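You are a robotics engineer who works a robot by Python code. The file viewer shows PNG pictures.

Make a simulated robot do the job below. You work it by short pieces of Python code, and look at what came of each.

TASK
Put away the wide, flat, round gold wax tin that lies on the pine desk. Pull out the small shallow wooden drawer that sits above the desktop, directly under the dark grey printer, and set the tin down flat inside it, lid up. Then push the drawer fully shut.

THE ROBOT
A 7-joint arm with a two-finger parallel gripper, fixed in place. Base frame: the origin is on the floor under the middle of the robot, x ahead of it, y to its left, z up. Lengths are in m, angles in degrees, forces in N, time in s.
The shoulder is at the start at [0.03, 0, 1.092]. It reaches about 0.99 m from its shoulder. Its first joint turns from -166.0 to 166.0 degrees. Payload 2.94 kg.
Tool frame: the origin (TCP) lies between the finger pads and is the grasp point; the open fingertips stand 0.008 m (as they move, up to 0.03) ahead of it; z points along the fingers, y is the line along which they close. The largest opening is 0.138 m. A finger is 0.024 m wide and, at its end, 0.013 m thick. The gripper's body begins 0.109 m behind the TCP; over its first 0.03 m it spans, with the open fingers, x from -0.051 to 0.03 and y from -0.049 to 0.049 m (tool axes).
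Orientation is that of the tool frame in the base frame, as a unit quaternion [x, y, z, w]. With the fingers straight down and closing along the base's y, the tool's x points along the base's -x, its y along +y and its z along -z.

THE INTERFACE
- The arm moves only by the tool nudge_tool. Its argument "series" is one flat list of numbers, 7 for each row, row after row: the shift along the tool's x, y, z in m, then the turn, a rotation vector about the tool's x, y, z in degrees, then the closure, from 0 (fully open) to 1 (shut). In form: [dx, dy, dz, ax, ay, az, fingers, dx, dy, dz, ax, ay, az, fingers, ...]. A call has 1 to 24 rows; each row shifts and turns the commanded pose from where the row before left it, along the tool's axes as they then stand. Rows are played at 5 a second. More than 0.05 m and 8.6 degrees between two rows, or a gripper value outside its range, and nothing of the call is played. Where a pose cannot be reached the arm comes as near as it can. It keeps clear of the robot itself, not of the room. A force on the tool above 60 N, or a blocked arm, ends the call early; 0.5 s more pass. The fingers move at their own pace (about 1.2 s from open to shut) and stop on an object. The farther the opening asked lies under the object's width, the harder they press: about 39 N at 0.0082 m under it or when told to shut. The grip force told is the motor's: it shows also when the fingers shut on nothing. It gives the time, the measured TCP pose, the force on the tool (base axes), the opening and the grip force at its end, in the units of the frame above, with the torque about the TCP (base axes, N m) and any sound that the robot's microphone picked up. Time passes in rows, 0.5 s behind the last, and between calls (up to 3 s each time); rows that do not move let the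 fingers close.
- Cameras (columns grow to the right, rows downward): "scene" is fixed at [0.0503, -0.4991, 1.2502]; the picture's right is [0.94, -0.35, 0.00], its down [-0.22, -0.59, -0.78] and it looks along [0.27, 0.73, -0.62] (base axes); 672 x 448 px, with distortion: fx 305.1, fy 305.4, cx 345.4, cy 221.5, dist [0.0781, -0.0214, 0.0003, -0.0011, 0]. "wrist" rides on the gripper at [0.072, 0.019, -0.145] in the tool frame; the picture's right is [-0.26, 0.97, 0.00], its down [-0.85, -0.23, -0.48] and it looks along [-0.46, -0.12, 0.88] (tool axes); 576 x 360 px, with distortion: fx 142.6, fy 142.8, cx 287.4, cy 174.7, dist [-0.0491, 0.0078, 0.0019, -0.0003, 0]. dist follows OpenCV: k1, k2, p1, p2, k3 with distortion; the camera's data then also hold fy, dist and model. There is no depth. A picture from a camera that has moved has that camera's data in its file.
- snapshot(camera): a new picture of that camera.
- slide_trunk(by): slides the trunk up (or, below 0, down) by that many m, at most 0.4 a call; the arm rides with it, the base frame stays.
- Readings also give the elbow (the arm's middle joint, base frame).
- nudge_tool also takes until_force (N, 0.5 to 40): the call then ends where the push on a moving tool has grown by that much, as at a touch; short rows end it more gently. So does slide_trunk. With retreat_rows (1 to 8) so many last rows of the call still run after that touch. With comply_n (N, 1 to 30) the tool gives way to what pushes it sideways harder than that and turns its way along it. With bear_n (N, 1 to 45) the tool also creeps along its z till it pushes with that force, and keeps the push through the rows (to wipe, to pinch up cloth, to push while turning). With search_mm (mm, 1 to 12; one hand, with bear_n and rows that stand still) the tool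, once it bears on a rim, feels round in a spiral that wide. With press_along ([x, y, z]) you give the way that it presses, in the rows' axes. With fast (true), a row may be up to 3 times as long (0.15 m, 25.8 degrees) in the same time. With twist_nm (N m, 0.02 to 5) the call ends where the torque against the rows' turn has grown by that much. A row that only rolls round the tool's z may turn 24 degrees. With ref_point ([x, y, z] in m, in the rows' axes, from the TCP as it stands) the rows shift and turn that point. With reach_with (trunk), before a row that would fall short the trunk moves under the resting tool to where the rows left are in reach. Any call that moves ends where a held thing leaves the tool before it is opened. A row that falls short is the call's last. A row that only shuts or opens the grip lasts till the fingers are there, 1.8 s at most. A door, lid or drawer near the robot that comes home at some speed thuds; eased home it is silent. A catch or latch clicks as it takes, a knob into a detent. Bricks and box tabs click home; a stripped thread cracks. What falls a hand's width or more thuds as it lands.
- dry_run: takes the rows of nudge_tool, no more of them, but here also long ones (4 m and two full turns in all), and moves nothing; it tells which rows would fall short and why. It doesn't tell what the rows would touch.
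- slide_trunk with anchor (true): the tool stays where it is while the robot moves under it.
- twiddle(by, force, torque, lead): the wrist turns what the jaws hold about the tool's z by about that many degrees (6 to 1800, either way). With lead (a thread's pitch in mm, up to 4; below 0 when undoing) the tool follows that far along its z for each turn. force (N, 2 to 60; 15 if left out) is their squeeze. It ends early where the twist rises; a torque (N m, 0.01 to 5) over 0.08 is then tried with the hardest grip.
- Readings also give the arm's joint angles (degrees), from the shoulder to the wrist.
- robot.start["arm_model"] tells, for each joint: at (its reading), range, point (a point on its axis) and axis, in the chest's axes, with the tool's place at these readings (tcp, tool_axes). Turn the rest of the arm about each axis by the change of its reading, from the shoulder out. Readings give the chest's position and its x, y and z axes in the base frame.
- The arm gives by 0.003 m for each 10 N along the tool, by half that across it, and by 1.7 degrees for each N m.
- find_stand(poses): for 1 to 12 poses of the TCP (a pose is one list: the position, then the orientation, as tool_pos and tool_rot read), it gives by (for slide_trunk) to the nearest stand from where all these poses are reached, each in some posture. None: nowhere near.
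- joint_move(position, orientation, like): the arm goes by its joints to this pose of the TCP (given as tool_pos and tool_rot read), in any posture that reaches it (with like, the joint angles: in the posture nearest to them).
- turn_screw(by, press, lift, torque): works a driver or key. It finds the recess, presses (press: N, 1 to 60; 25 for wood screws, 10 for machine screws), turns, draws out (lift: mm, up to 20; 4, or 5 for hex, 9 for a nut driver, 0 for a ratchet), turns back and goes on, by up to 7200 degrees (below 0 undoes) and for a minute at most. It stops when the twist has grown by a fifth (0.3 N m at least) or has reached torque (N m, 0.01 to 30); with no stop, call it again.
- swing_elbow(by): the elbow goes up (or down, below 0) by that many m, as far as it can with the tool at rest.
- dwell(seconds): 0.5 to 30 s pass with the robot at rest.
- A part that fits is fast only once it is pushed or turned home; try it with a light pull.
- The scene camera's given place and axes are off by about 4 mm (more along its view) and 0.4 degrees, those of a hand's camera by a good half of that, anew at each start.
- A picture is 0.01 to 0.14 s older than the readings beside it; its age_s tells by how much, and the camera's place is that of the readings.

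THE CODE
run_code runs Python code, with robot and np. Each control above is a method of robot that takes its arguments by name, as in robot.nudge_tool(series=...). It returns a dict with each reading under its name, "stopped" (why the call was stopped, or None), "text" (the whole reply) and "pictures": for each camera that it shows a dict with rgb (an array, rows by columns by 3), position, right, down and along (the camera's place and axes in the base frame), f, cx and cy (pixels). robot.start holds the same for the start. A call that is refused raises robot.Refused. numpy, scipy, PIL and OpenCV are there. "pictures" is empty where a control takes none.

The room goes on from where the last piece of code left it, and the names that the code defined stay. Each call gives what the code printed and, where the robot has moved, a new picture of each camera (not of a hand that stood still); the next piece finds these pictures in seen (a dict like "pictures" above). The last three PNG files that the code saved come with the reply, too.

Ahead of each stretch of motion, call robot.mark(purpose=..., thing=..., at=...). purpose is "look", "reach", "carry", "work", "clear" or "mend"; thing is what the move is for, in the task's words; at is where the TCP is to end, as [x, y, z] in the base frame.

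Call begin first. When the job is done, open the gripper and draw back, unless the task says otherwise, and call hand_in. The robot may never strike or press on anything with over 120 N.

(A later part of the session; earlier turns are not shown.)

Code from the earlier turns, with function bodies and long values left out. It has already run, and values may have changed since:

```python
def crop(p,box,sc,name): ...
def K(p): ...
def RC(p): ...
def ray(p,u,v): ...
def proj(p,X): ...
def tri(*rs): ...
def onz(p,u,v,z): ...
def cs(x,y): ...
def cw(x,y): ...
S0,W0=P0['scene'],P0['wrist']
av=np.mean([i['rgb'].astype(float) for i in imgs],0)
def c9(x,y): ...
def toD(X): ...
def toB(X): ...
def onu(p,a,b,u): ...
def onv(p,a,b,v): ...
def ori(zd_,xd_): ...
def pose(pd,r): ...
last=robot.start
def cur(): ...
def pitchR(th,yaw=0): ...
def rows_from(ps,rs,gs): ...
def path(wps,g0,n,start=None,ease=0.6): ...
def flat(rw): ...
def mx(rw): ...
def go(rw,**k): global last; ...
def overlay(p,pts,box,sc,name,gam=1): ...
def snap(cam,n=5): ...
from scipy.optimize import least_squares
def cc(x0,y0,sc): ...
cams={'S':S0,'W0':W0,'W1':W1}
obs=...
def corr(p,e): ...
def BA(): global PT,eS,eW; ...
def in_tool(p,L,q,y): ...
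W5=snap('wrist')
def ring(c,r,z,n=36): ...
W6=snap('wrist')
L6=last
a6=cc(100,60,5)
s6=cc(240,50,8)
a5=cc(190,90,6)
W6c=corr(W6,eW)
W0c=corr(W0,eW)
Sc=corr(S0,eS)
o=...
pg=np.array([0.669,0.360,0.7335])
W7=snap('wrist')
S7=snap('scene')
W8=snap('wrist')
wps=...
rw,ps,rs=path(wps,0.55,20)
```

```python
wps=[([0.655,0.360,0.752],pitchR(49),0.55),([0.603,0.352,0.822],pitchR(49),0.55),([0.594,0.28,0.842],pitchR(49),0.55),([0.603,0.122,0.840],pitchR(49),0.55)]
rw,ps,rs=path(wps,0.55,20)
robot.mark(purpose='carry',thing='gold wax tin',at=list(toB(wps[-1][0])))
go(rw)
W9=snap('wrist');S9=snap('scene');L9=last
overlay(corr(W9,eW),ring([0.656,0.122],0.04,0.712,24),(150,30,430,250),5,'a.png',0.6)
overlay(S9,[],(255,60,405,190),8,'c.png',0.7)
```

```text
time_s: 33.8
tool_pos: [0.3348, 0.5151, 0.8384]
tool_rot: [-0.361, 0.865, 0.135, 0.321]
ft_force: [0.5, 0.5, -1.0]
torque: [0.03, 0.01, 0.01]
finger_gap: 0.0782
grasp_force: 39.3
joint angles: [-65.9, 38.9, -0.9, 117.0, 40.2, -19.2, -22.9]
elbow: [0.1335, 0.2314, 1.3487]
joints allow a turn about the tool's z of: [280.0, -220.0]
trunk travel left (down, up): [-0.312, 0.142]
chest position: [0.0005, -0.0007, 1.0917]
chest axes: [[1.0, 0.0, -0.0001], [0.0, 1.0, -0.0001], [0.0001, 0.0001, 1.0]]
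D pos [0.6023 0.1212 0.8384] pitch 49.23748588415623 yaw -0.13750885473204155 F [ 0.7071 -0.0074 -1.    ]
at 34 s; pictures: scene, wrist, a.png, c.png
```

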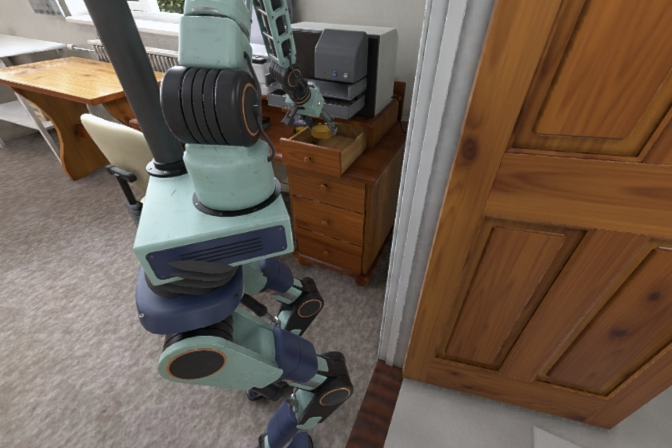

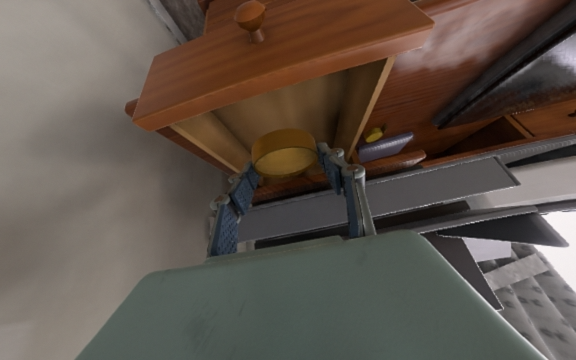

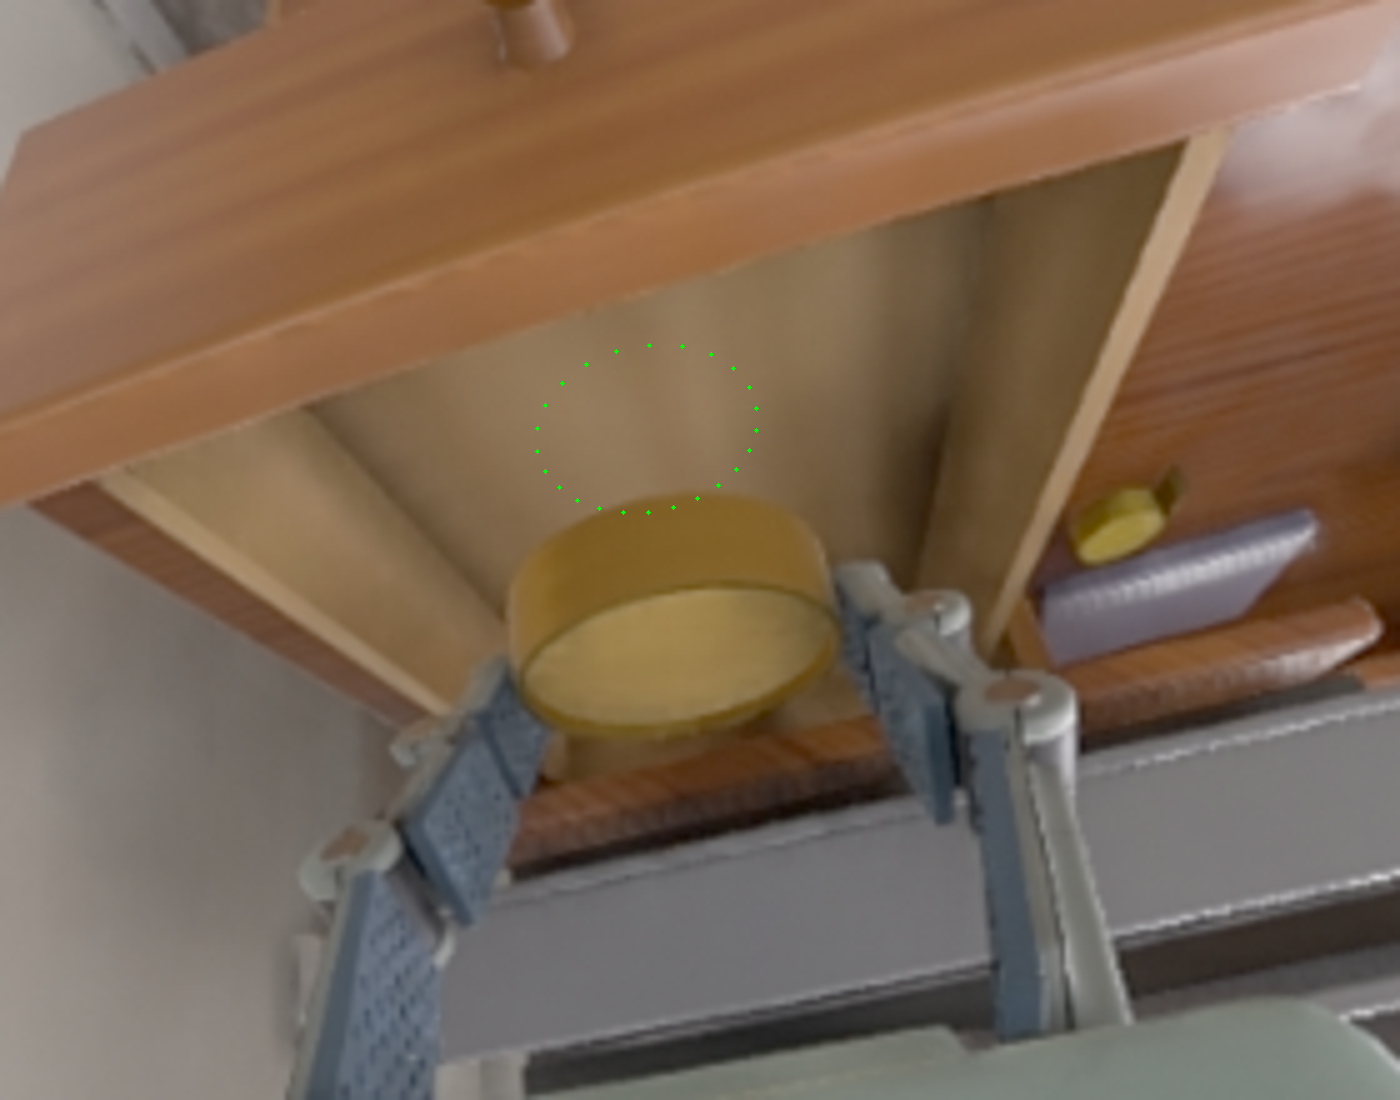

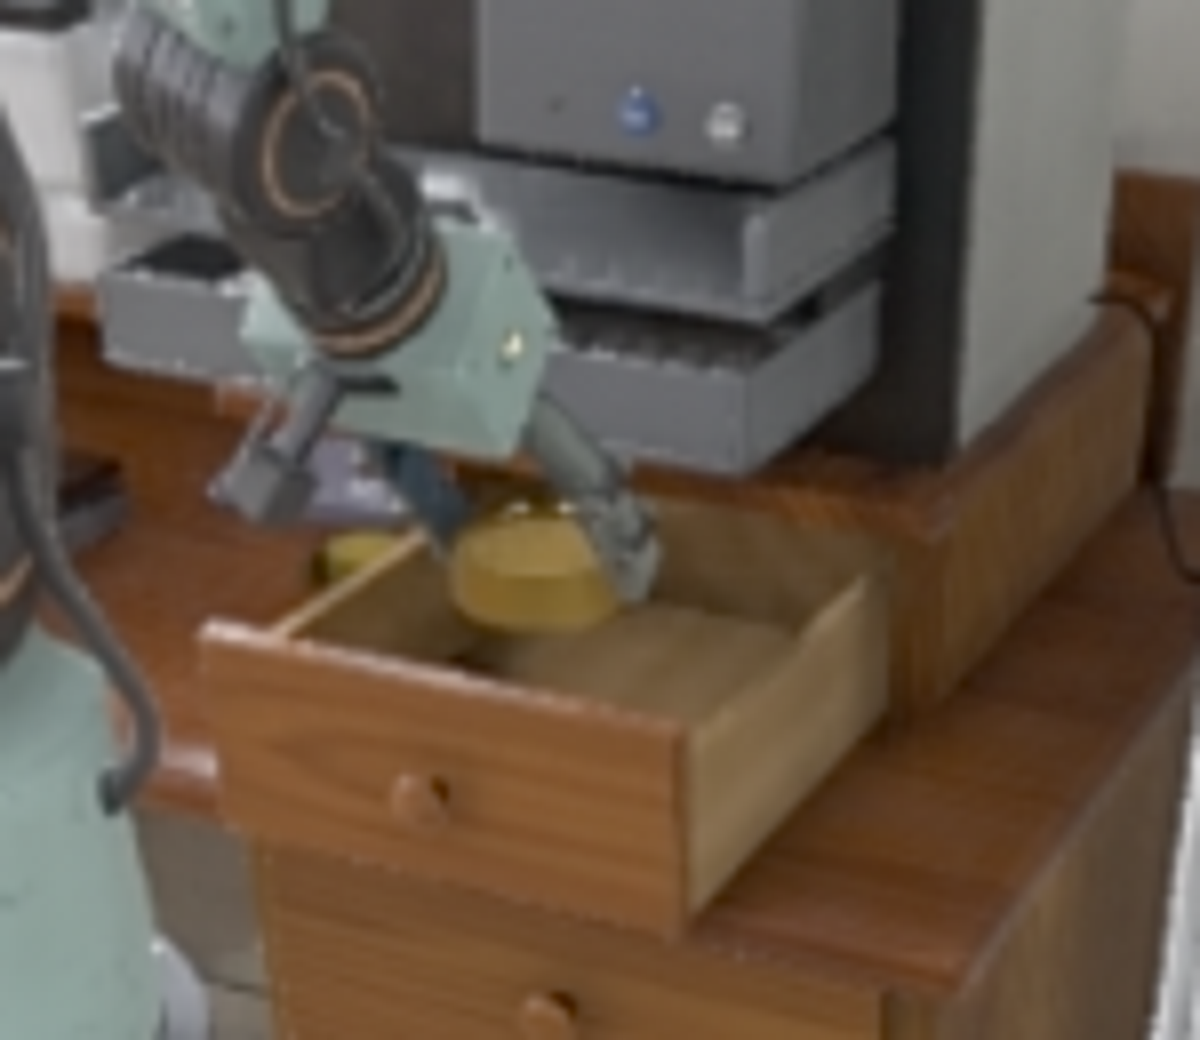

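```python
W9c=corr(W9,eW)
chk=[toD(onz(W9c,*q,0.799)) for q in [(132,121),(148,131.5),(435,22),(422,47)]];print(chk)
assert abs(chk[1][0]-0.537)<0.006 and abs(chk[2][0]-0.521)<0.006
robot.mark(purpose='carry',thing='gold wax tin',at=list(toB([0.649,0.127,0.742])))
rw,ps,rs=path([([0.638,0.126,0.792],pitchR(49),0.55),([0.648,0.127,0.756],pitchR(49),0.55)],0.55,8)
go(rw)
if not last['stopped'] and np.linalg.norm(last['ft_force'])<3.5:
    rw,ps,rs=path([(cur()[0]+[0,0,-0.020],cur()[1],0.55)],0.55,10,ease=0)
    go(rw,until_force=2.5)
W10=snap('wrist');S10=snap('scene');L10=last
overlay(W10,[],(150,30,430,250),5,'a.png',0.6)
overlay(S10,[],(255,60,405,190),8,'c.png',0.7)
```

```text
[array([0.5193, 0.0171, 0.799 ]), array([0.5331, 0.0154, 0.799 ]), array([0.5215, 0.2474, 0.799 ]), array([0.5357, 0.2485, 0.799 ])]
time_s: 35.9
tool_pos: [0.3622, 0.5522, 0.7564]
tool_rot: [-0.364, 0.862, 0.139, 0.323]
ft_force: [-0.1, -0.2, -1.5]
torque: [-0.03, -0.04, 0.0]
finger_gap: 0.0782
grasp_force: 39.0
joint angles: [-61.9, 54.1, 2.3, 104.6, 34.7, -22.5, -20.3]
elbow: [0.1751, 0.275, 1.2751]
joints allow a turn about the tool's z of: [280.0, -230.0]
trunk travel left (down, up): [-0.312, 0.142]
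chest position: [0.0005, -0.0008, 1.0917]
chest axes: [[1.0, 0.0, -0.0001], [0.0, 1.0, 0.0], [0.0001, 0.0, 1.0]]
D pos [0.6479 0.1276 0.7564] pitch 48.80736079694015 yaw 0.5772292054889887 F [-0.2129 -0.0685 -1.5   ]
time_s: 38.2
tool_pos: [0.3622, 0.5525, 0.7415]
tool_rot: [-0.364, 0.862, 0.139, 0.323]
ft_force: [-1.2, -0.4, 0.3]
torque: [-0.01, -0.03, -0.01]
finger_gap: 0.0782
grasp_force: 39.1
joint angles: [-61.5, 56.2, 2.8, 103.5, 33.8, -23.6, -19.8]
elbow: [0.1786, 0.2829, 1.2621]
joints allow a turn about the tool's z of: [280.0, -230.0]
trunk travel left (down, up): [-0.311, 0.142]
chest position: [0.0004, -0.0008, 1.0917]
chest axes: [[1.0, 0.0, 0.0], [0.0, 1.0, 0.0], [0.0, 0.0, 1.0]]
stopped in row 9: the force on the tool changed by as much as was asked; the commanded pose now lies on the row's line, as far along as the tool got
D pos [0.6482 0.1278 0.7415] pitch 48.80736079694015 yaw 0.5772292054889887 F [-1.1254  0.5775  0.3   ]
at 38 s; pictures: scene, wrist, a.png, c.png
```

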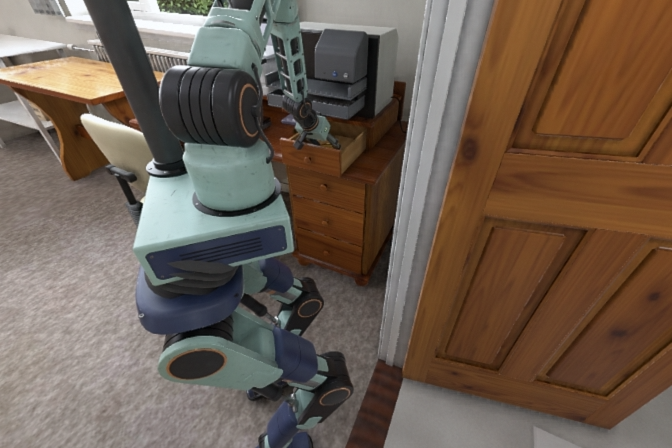

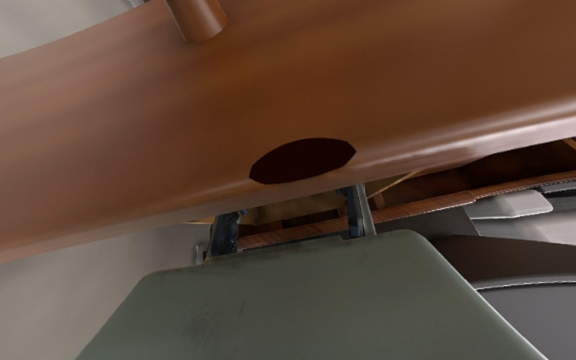

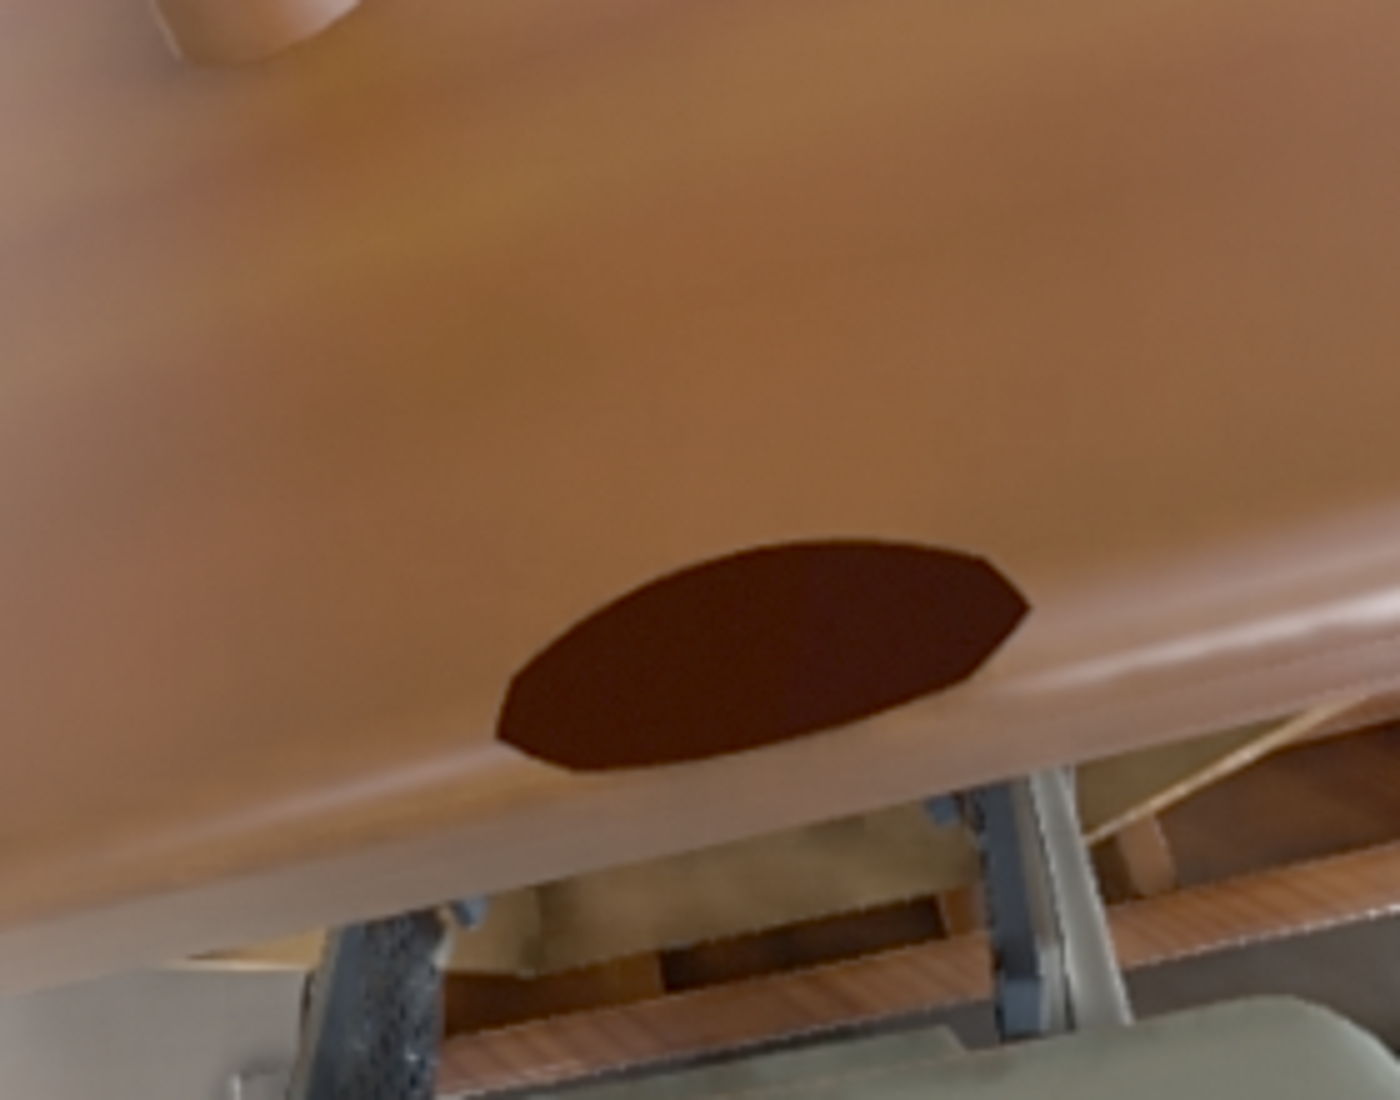

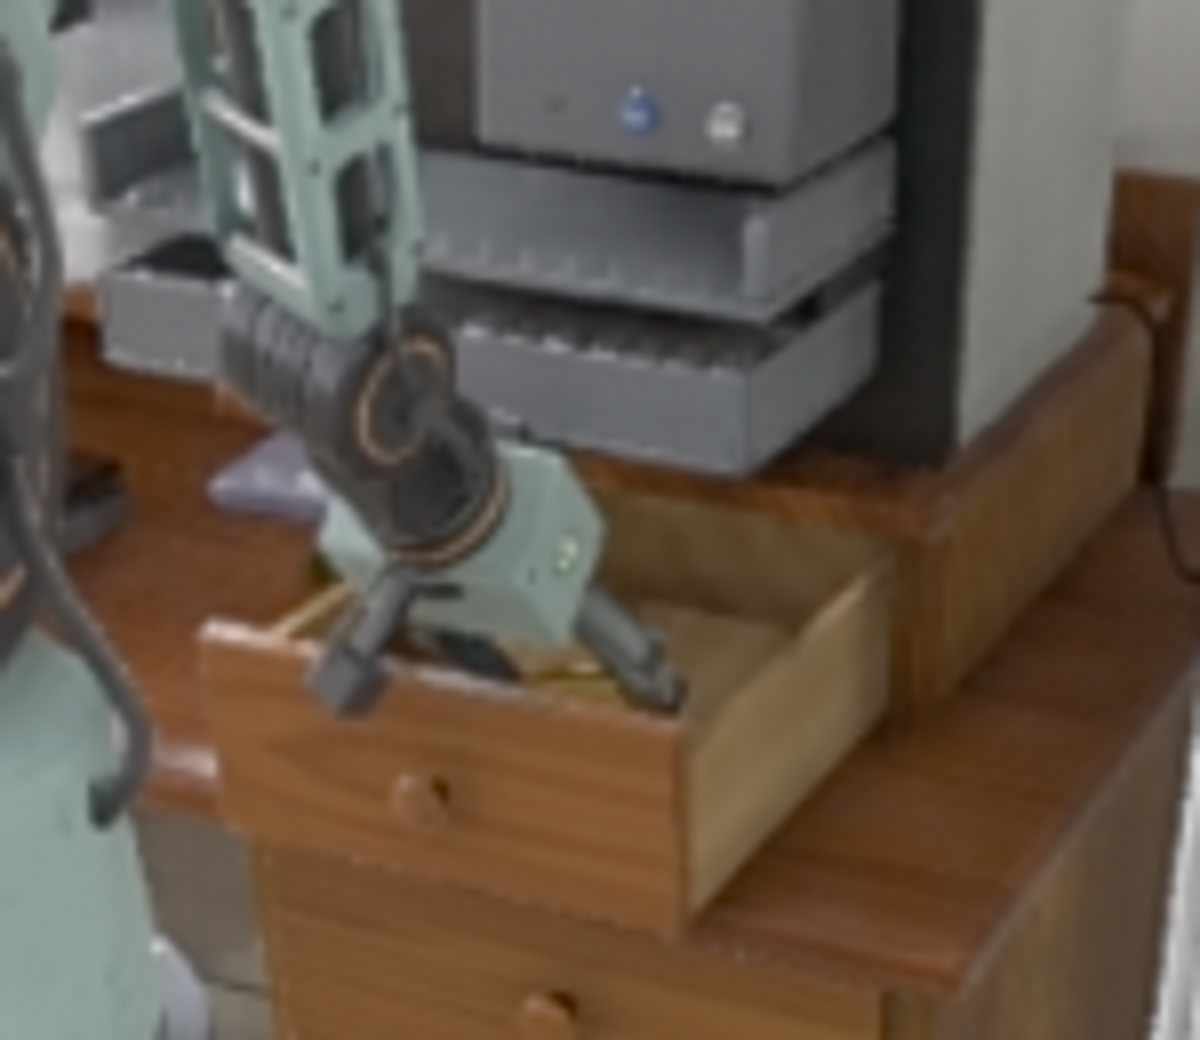

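```python
tgt=[0.592,0.127,0.845]
robot.mark(purpose='clear',thing='gold wax tin',at=list(toB(tgt)))
go([[0,0,0,0,0,0,0.28]])
rw,ps,rs=path([([0.646,0.127,0.762],pitchR(49),0.28),([0.633,0.127,0.798],pitchR(49),0.32),(tgt,pitchR(49),0.45)],0.28,8)
go(rw)
W11=snap('wrist');S11=snap('scene');L11=last
overlay(corr(W11,eW),np.r_[ring([0.656,0.128],0.04,0.711,8),ring([0.656,0.128],0.04,0.732,16)],(190,50,370,190),7,'a.png',0.6)
overlay(S11,[],(255,60,405,190),8,'c.png',0.7)
```

```text
time_s: 39.0
tool_pos: [0.3622, 0.5525, 0.7415]
tool_rot: [-0.364, 0.862, 0.139, 0.323]
ft_force: [0.1, 0.2, -0.4]
mean force: [0.19, 0.06, 0.07]
torque: [0.04, 0.0, -0.01]
finger_gap: 0.0993
grasp_force: 0.0
joint angles: [-61.5, 56.2, 2.8, 103.5, 33.9, -23.5, -19.8]
elbow: [0.1786, 0.2829, 1.2621]
joints allow a turn about the tool's z of: [280.0, -230.0]
trunk travel left (down, up): [-0.311, 0.142]
chest position: [0.0004, -0.0008, 1.0917]
chest axes: [[1.0, 0.0, 0.0], [0.0, 1.0, 0.0], [0.0, 0.0, 1.0]]
D pos [0.6482 0.1278 0.7415] pitch 48.80736079694015 yaw 0.5772292054889887 F [ 0.2129  0.0685 -0.4   ]
time_s: 41.1
tool_pos: [0.3231, 0.512, 0.8458]
tool_rot: [-0.363, 0.863, 0.136, 0.324]
ft_force: [-1.5, -0.2, 0.5]
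torque: [0.03, -0.01, -0.03]
finger_gap: 0.0778
grasp_force: 0.0
joint angles: [-67.6, 37.4, -1.5, 118.7, 40.8, -19.9, -22.5]
elbow: [0.1239, 0.2273, 1.3575]
joints allow a turn about the tool's z of: [280.0, -210.0]
trunk travel left (down, up): [-0.311, 0.142]
chest position: [0.0004, -0.0007, 1.0917]
chest axes: [[1.0, 0.0, -0.0001], [0.0, 1.0, -0.0001], [0.0001, 0.0001, 1.0]]
D pos [0.5919 0.1274 0.8458] pitch 48.856011078132624 yaw -0.016746688409971747 F [-1.1924  0.9318  0.5   ]
at 41 s; pictures: scene, wrist, a.png, c.png
```

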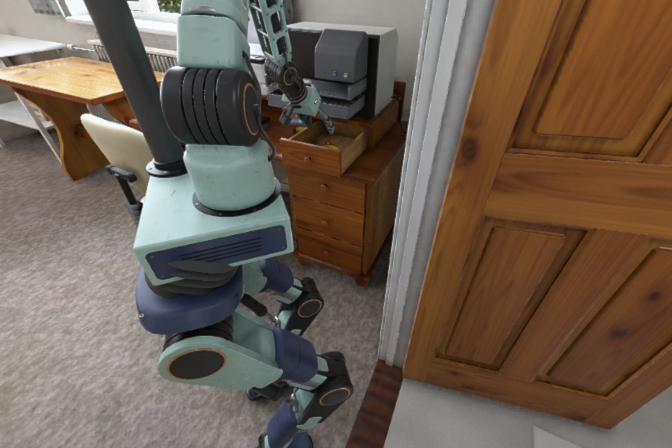

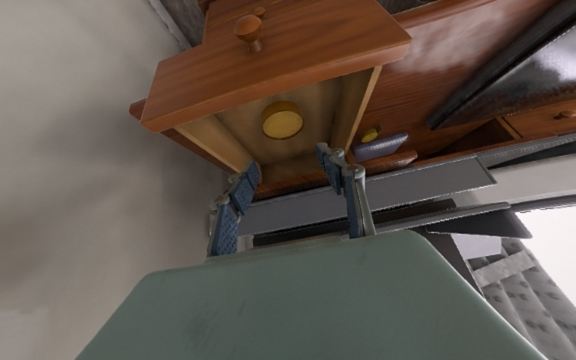

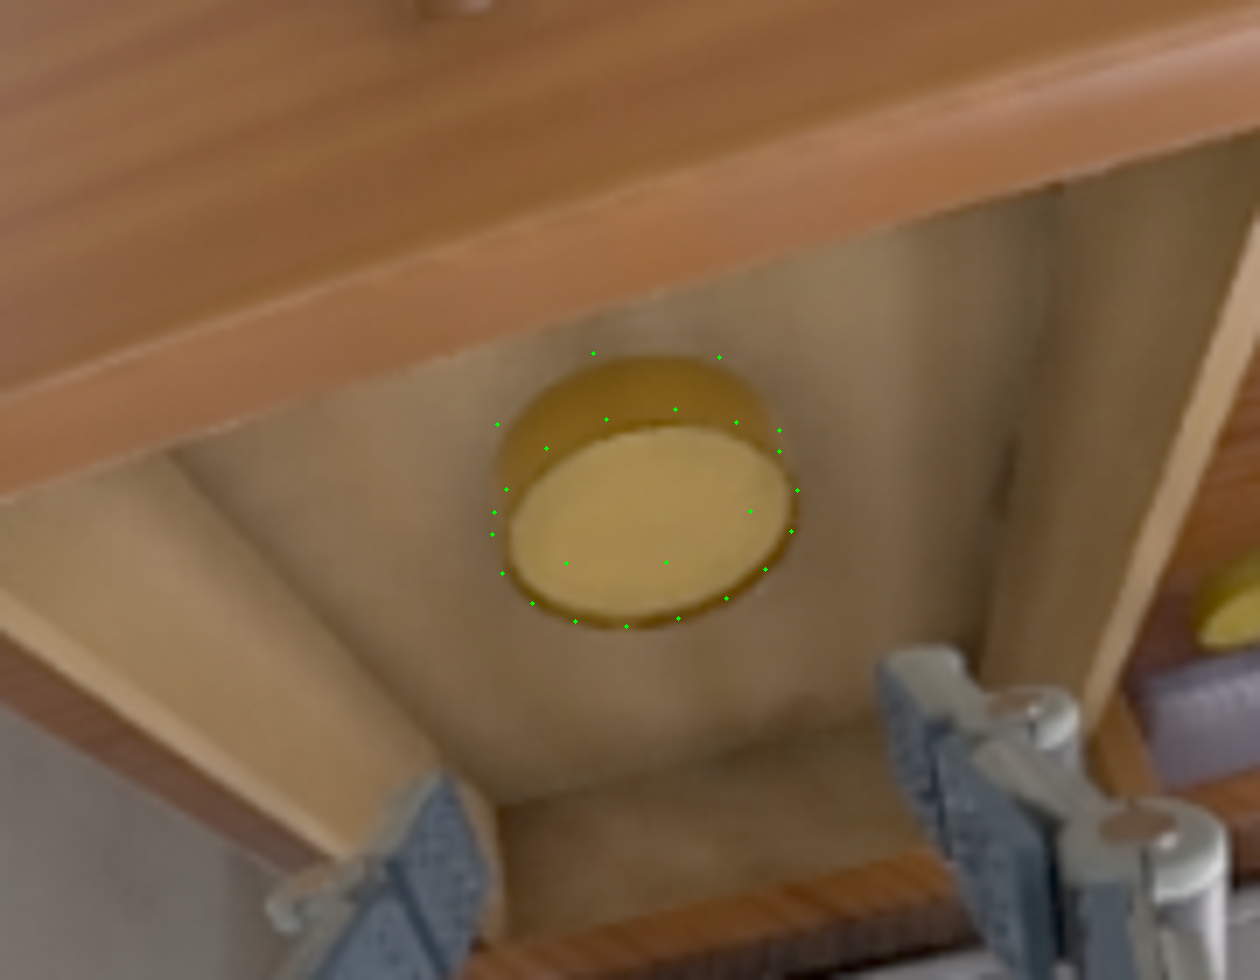

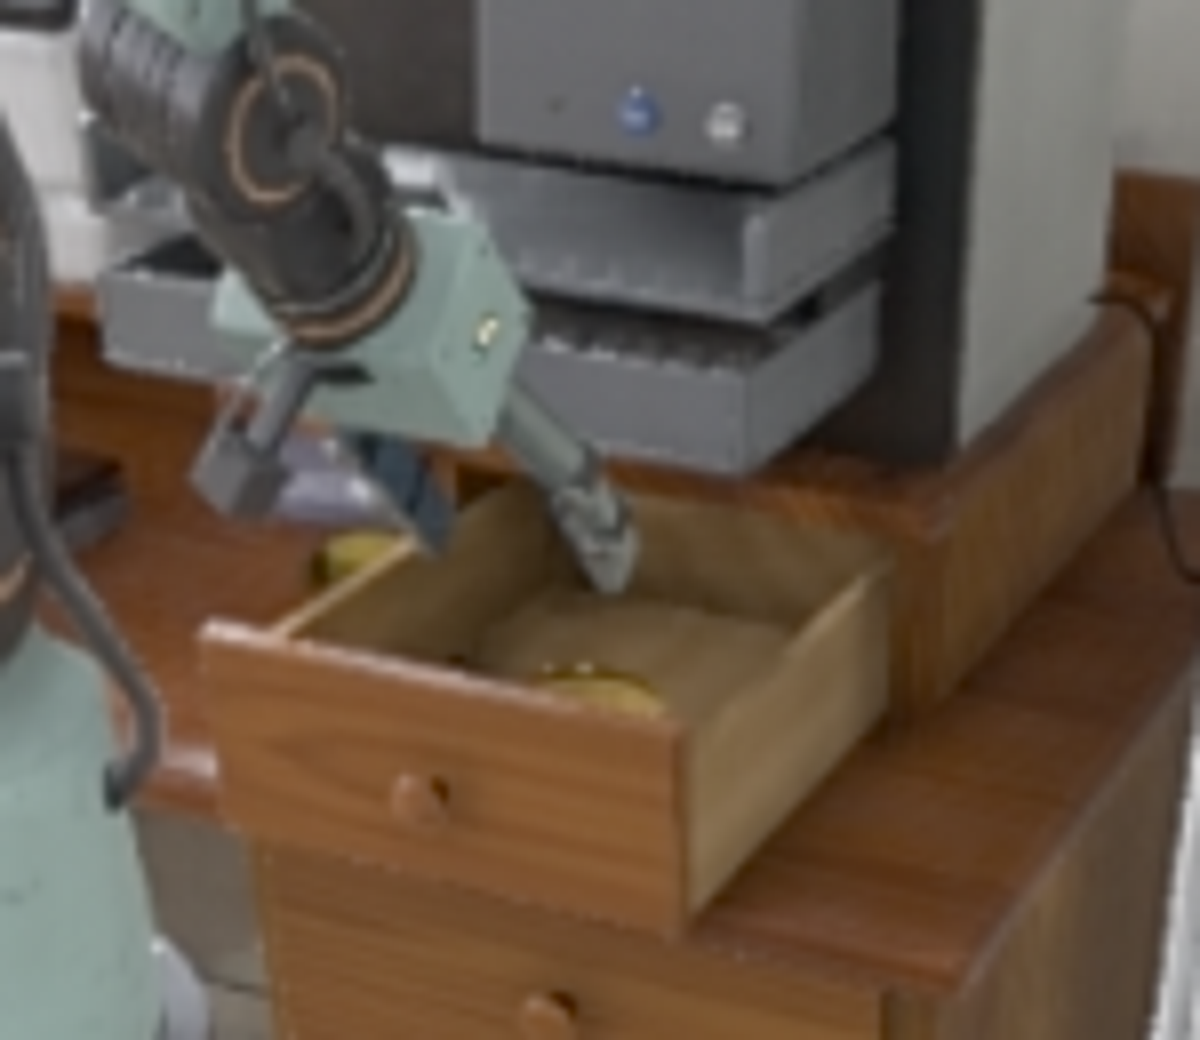

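```python
wps=[([0.497,0.128,0.845],pitchR(37),0.56),([0.460,0.128,0.80],pitchR(28),0.63),([0.472,0.128,0.758],pitchR(22),0.66)]
rw,ps,rs=path(wps,0.45,12);print(mx(rw),ps)
rw2=rows_from([wps[-1][0],[0.6,0.128,0.758],[0.725,0.127,0.757]],[pitchR(22)]*3,[0.66]*3)
print(robot.dry_run(series=flat(np.r_[rw,rw2]))['text'])
```

```text
(np.float64(0.02686710499066234), np.float64(3.985486495946295)) [[0.5919 0.1274 0.8458]
 [0.5834 0.1275 0.8458]
 [0.5722 0.1276 0.8458]
 [0.5567 0.1277 0.8457]
 [0.5371 0.1278 0.8456]
 [0.5153 0.128  0.8453]
 [0.4942 0.128  0.8446]
 [0.4728 0.128  0.8285]
 [0.4606 0.128  0.8051]
 [0.4608 0.128  0.7881]
 [0.4639 0.128  0.7748]
 [0.4679 0.128  0.7652]
 [0.472  0.128  0.758 ]]
every row is in reach
at 41 s; pictures: scene, wrist
```

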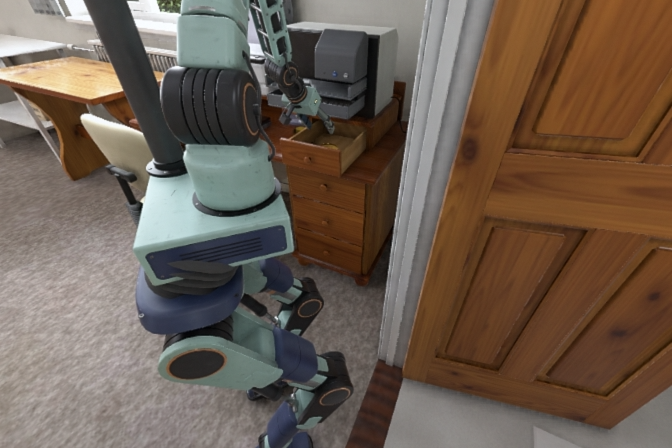

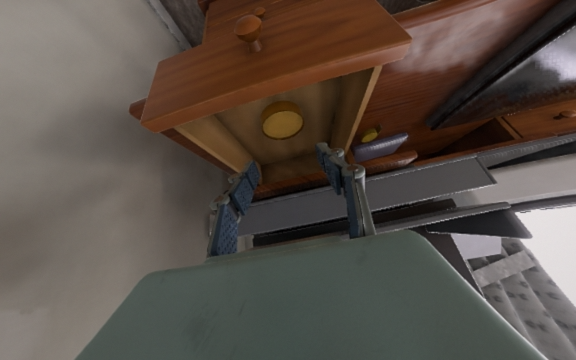

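```python
robot.mark(purpose='reach',thing='front of the small drawer',at=list(toB(wps[-1][0])))
go(rw)
```

```text
time_s: 43.8
tool_pos: [0.2376, 0.4248, 0.7586]
tool_rot: [-0.323, 0.763, 0.217, 0.517]
ft_force: [-0.1, -0.1, 0.5]
torque: [-0.02, 0.0, 0.02]
finger_gap: 0.0484
grasp_force: 0.1
joint angles: [-75.9, 67.9, 5.5, 134.3, 31.9, -89.4, 7.4]
elbow: [0.111, 0.3364, 1.1904]
joints allow a turn about the tool's z of: [250.0, -90.0]
trunk travel left (down, up): [-0.311, 0.142]
chest position: [0.0004, -0.0006, 1.0917]
chest axes: [[1.0, 0.0, -0.0001], [0.0, 1.0, -0.0003], [0.0001, 0.0003, 1.0]]
D pos [0.4697 0.1275 0.7586] pitch 21.826319548689227 yaw 0.11356349664839668 F [-0.1414  0.0015  0.5   ]
at 44 s; pictures: scene, wrist
```

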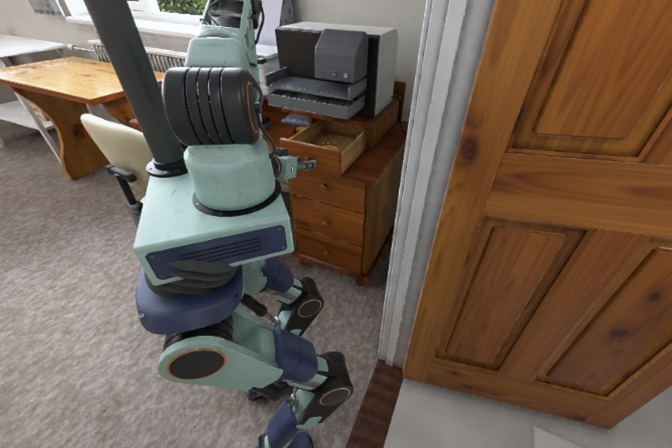

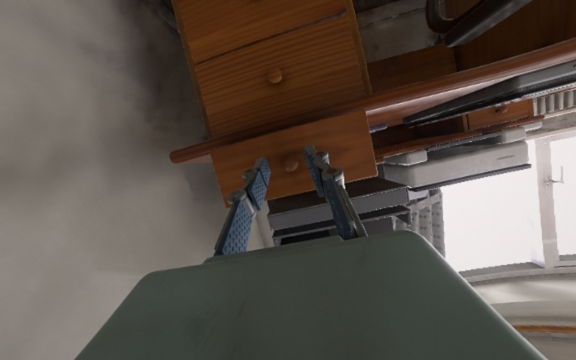

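```python
robot.mark(purpose='work',thing='push the small drawer fully shut',at=list(toB([0.724,0.127,0.757])))
rw,ps,rs=path([([0.697,0.127,0.757],pitchR(22),0.66)],0.66,22,start=(np.array(wps[-1][0]),pitchR(22)),ease=0.65)
go(rw)
if not last['stopped'] and np.linalg.norm(last['ft_force'])<10:
    rw,ps,rs=path([(cur()[0]+[0.036,0,0],cur()[1],0.66)],0.66,15,ease=0)
    go(rw,until_force=8)
W12=snap('wrist');S12=snap('scene');L12=last
overlay(W12,[],(190,90,400,260),6,'a.png',0.6)
overlay(S12,[],(255,60,405,190),8,'c.png',0.7)
```

```text
time_s: 48.6
tool_pos: [0.3977, 0.5853, 0.7574]
tool_rot: [-0.322, 0.764, 0.215, 0.516]
ft_force: [-1.0, -1.2, -0.7]
torque: [-0.01, 0.04, -0.01]
finger_gap: 0.0484
grasp_force: 0.1
joint angles: [-66.3, 67.8, -1.7, 101.0, 21.7, -56.9, -3.0]
elbow: [0.1712, 0.3164, 1.1942]
joints allow a turn about the tool's z of: [260.0, -140.0]
trunk travel left (down, up): [-0.311, 0.142]
chest position: [0.0004, -0.0008, 1.0917]
chest axes: [[1.0, 0.0, 0.0], [0.0, 1.0, 0.0], [0.0, 0.0, 1.0]]
D pos [0.6964 0.1254 0.7574] pitch 22.02129167663428 yaw -0.12636768290247083 F [-1.557  -0.1251 -0.7   ]
time_s: 51.8
tool_pos: [0.4149, 0.6037, 0.7564]
tool_rot: [-0.32, 0.766, 0.213, 0.516]
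ft_force: [-1.4, -0.2, 0.8]
torque: [0.03, 0.02, -0.01]
finger_gap: 0.0477
grasp_force: 0.1
joint angles: [-65.7, 69.0, -2.0, 95.7, 22.1, -53.0, -4.5]
elbow: [0.1755, 0.3187, 1.1864]
joints allow a turn about the tool's z of: [260.0, -150.0]
trunk travel left (down, up): [-0.311, 0.142]
chest position: [0.0003, -0.0009, 1.0917]
chest axes: [[1.0, 0.0, 0.0001], [0.0, 1.0, 0.0001], [-0.0001, -0.0001, 1.0]]
heard: thud
stopped in row 14: the force on the tool changed by as much as was asked; the commanded pose now lies on the row's line, as far along as the tool got
D pos [0.7216 0.126  0.7564] pitch 22.162602286298156 yaw -0.4966642894678602 F [-1.1224  0.8603  0.8   ]
at 52 s; pictures: scene, wrist, a.png, c.png
```

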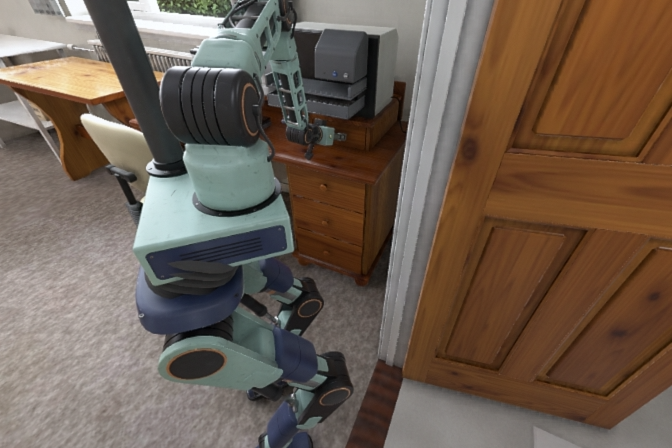

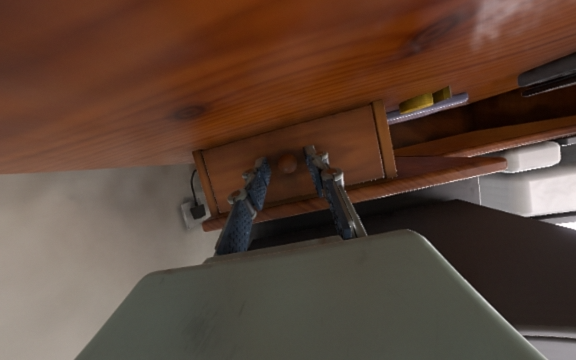

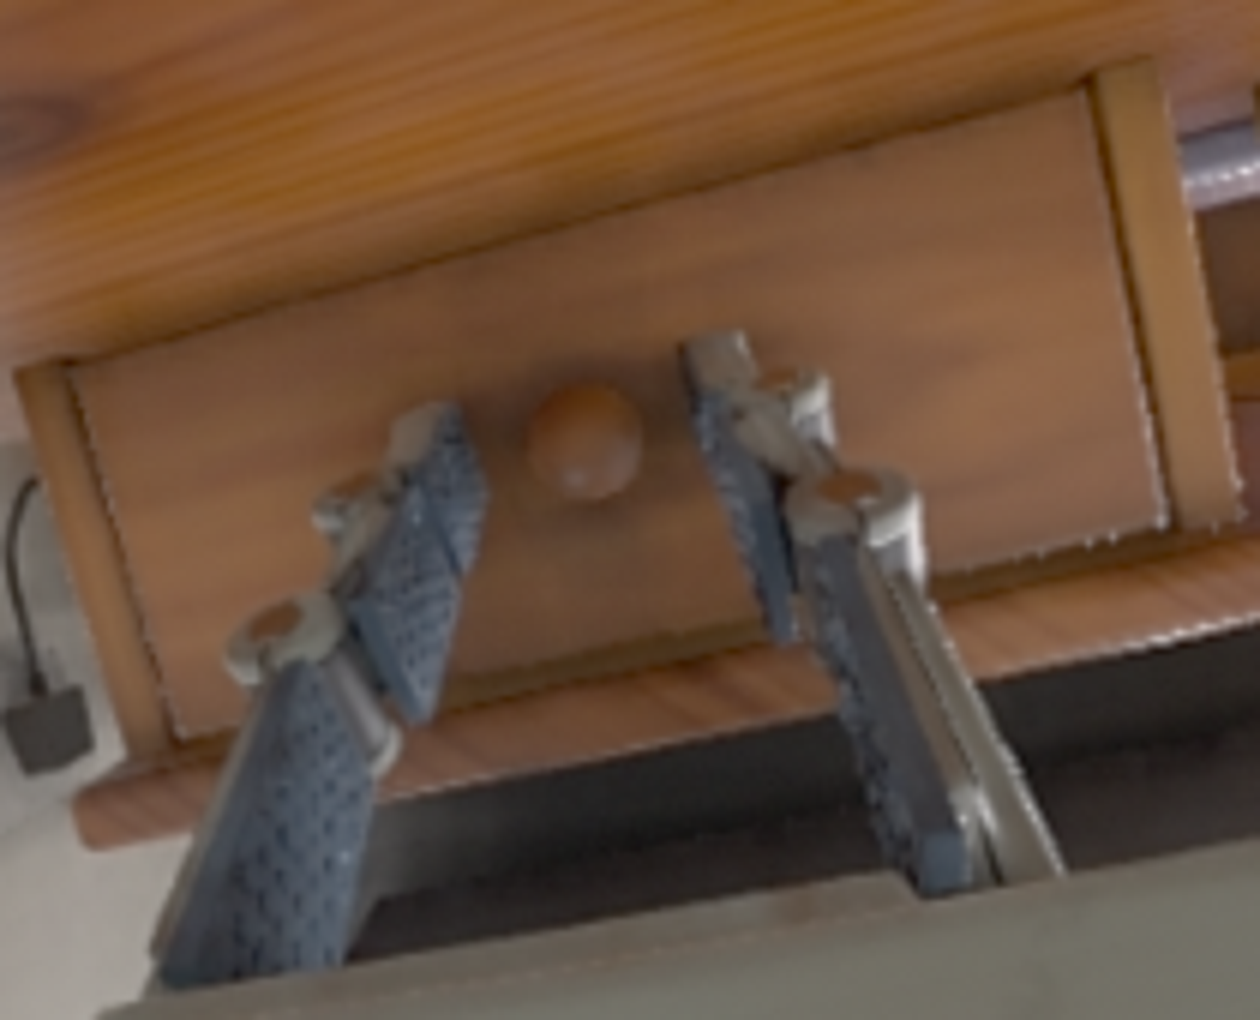

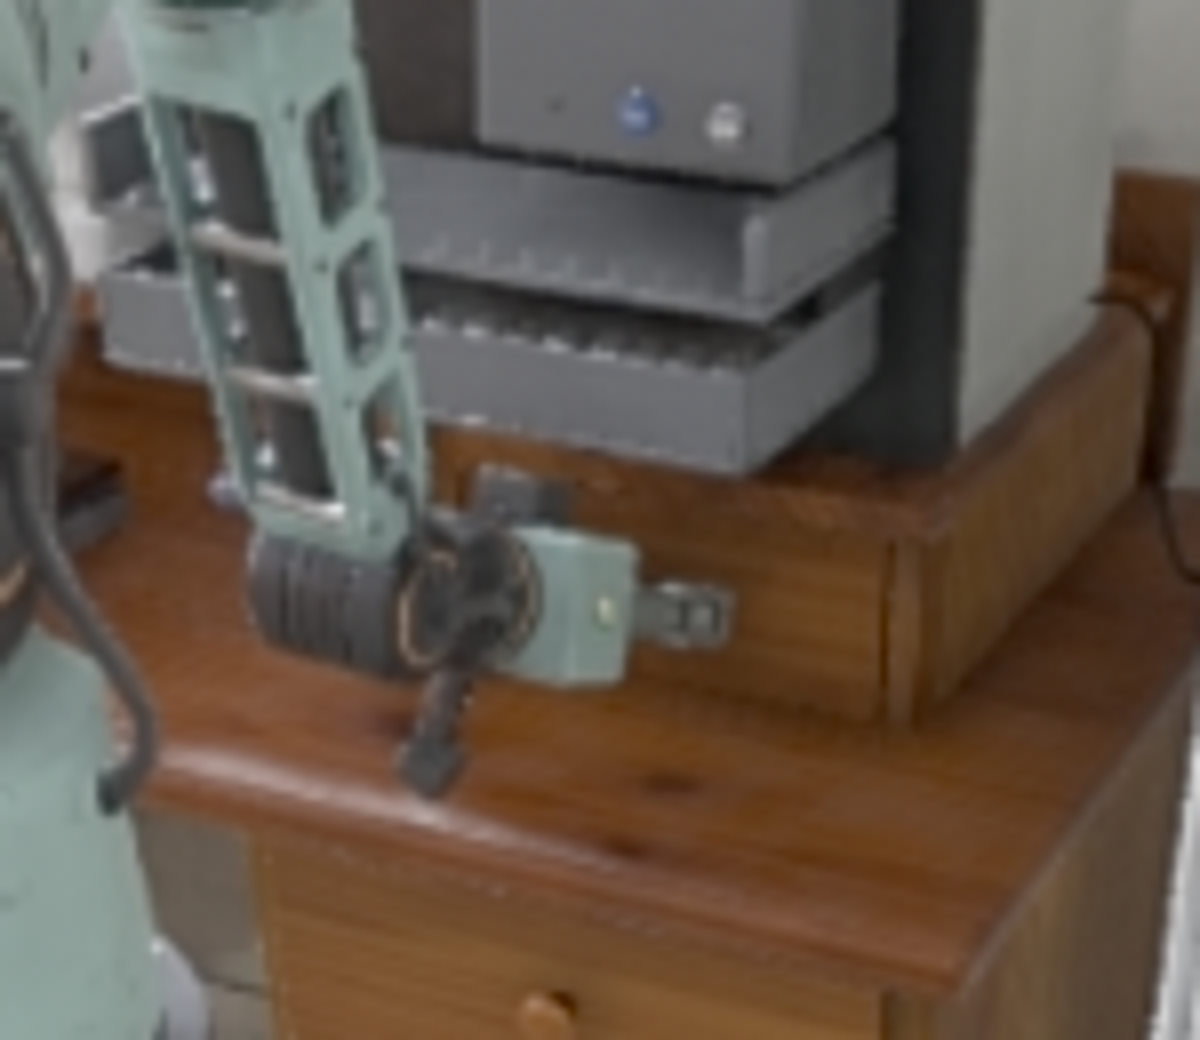

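```python
tgt=[0.55,0.127,0.805]
robot.mark(purpose='clear',thing='the shut drawer',at=list(toB(tgt)))
rw,ps,rs=path([([0.67,0.126,0.765],pitchR(22),0.55),(tgt,pitchR(25),0.0)],0.66,10)
go(rw)
W13=snap('wrist');S13=snap('scene',8)
overlay(S13,[],(260,90,410,190),9,'a.png',0.7)
df=dict(S13);df['rgb']=np.clip(np.abs(S13['rgb']*av.mean()/S13['rgb'].mean()-av)*5,0,255)
overlay(df,[],(40,0,440,300),3,'b.png')
overlay(corr(W13,eW),toB([PT[k] for k in ('knob','dBR','dBL','dTL','trayBL','trayBR')]),(200,60,480,250),5,'c.png',0.6)
```

```text
time_s: 54.2
tool_pos: [0.2951, 0.482, 0.8052]
tool_rot: [-0.33, 0.775, 0.21, 0.497]
ft_force: [-0.1, 0.7, 1.0]
torque: [-0.01, 0.0, -0.03]
finger_gap: 0.138
grasp_force: 0.1
joint angles: [-70.3, 54.6, 2.5, 130.2, 25.7, -70.4, 0.1]
elbow: [0.1334, 0.295, 1.2735]
joints allow a turn about the tool's z of: [260.0, -110.0]
trunk travel left (down, up): [-0.311, 0.142]
chest position: [0.0004, -0.0009, 1.0917]
chest axes: [[1.0, 0.0, 0.0], [0.0, 1.0, 0.0001], [0.0, -0.0001, 1.0]]
D pos [0.5508 0.1264 0.8052] pitch 24.71790052443599 yaw 0.3703874321781567 F [0.4302 0.5612 1.    ]
at 54 s; pictures: scene, wrist, a.png, b.png, c.png
```

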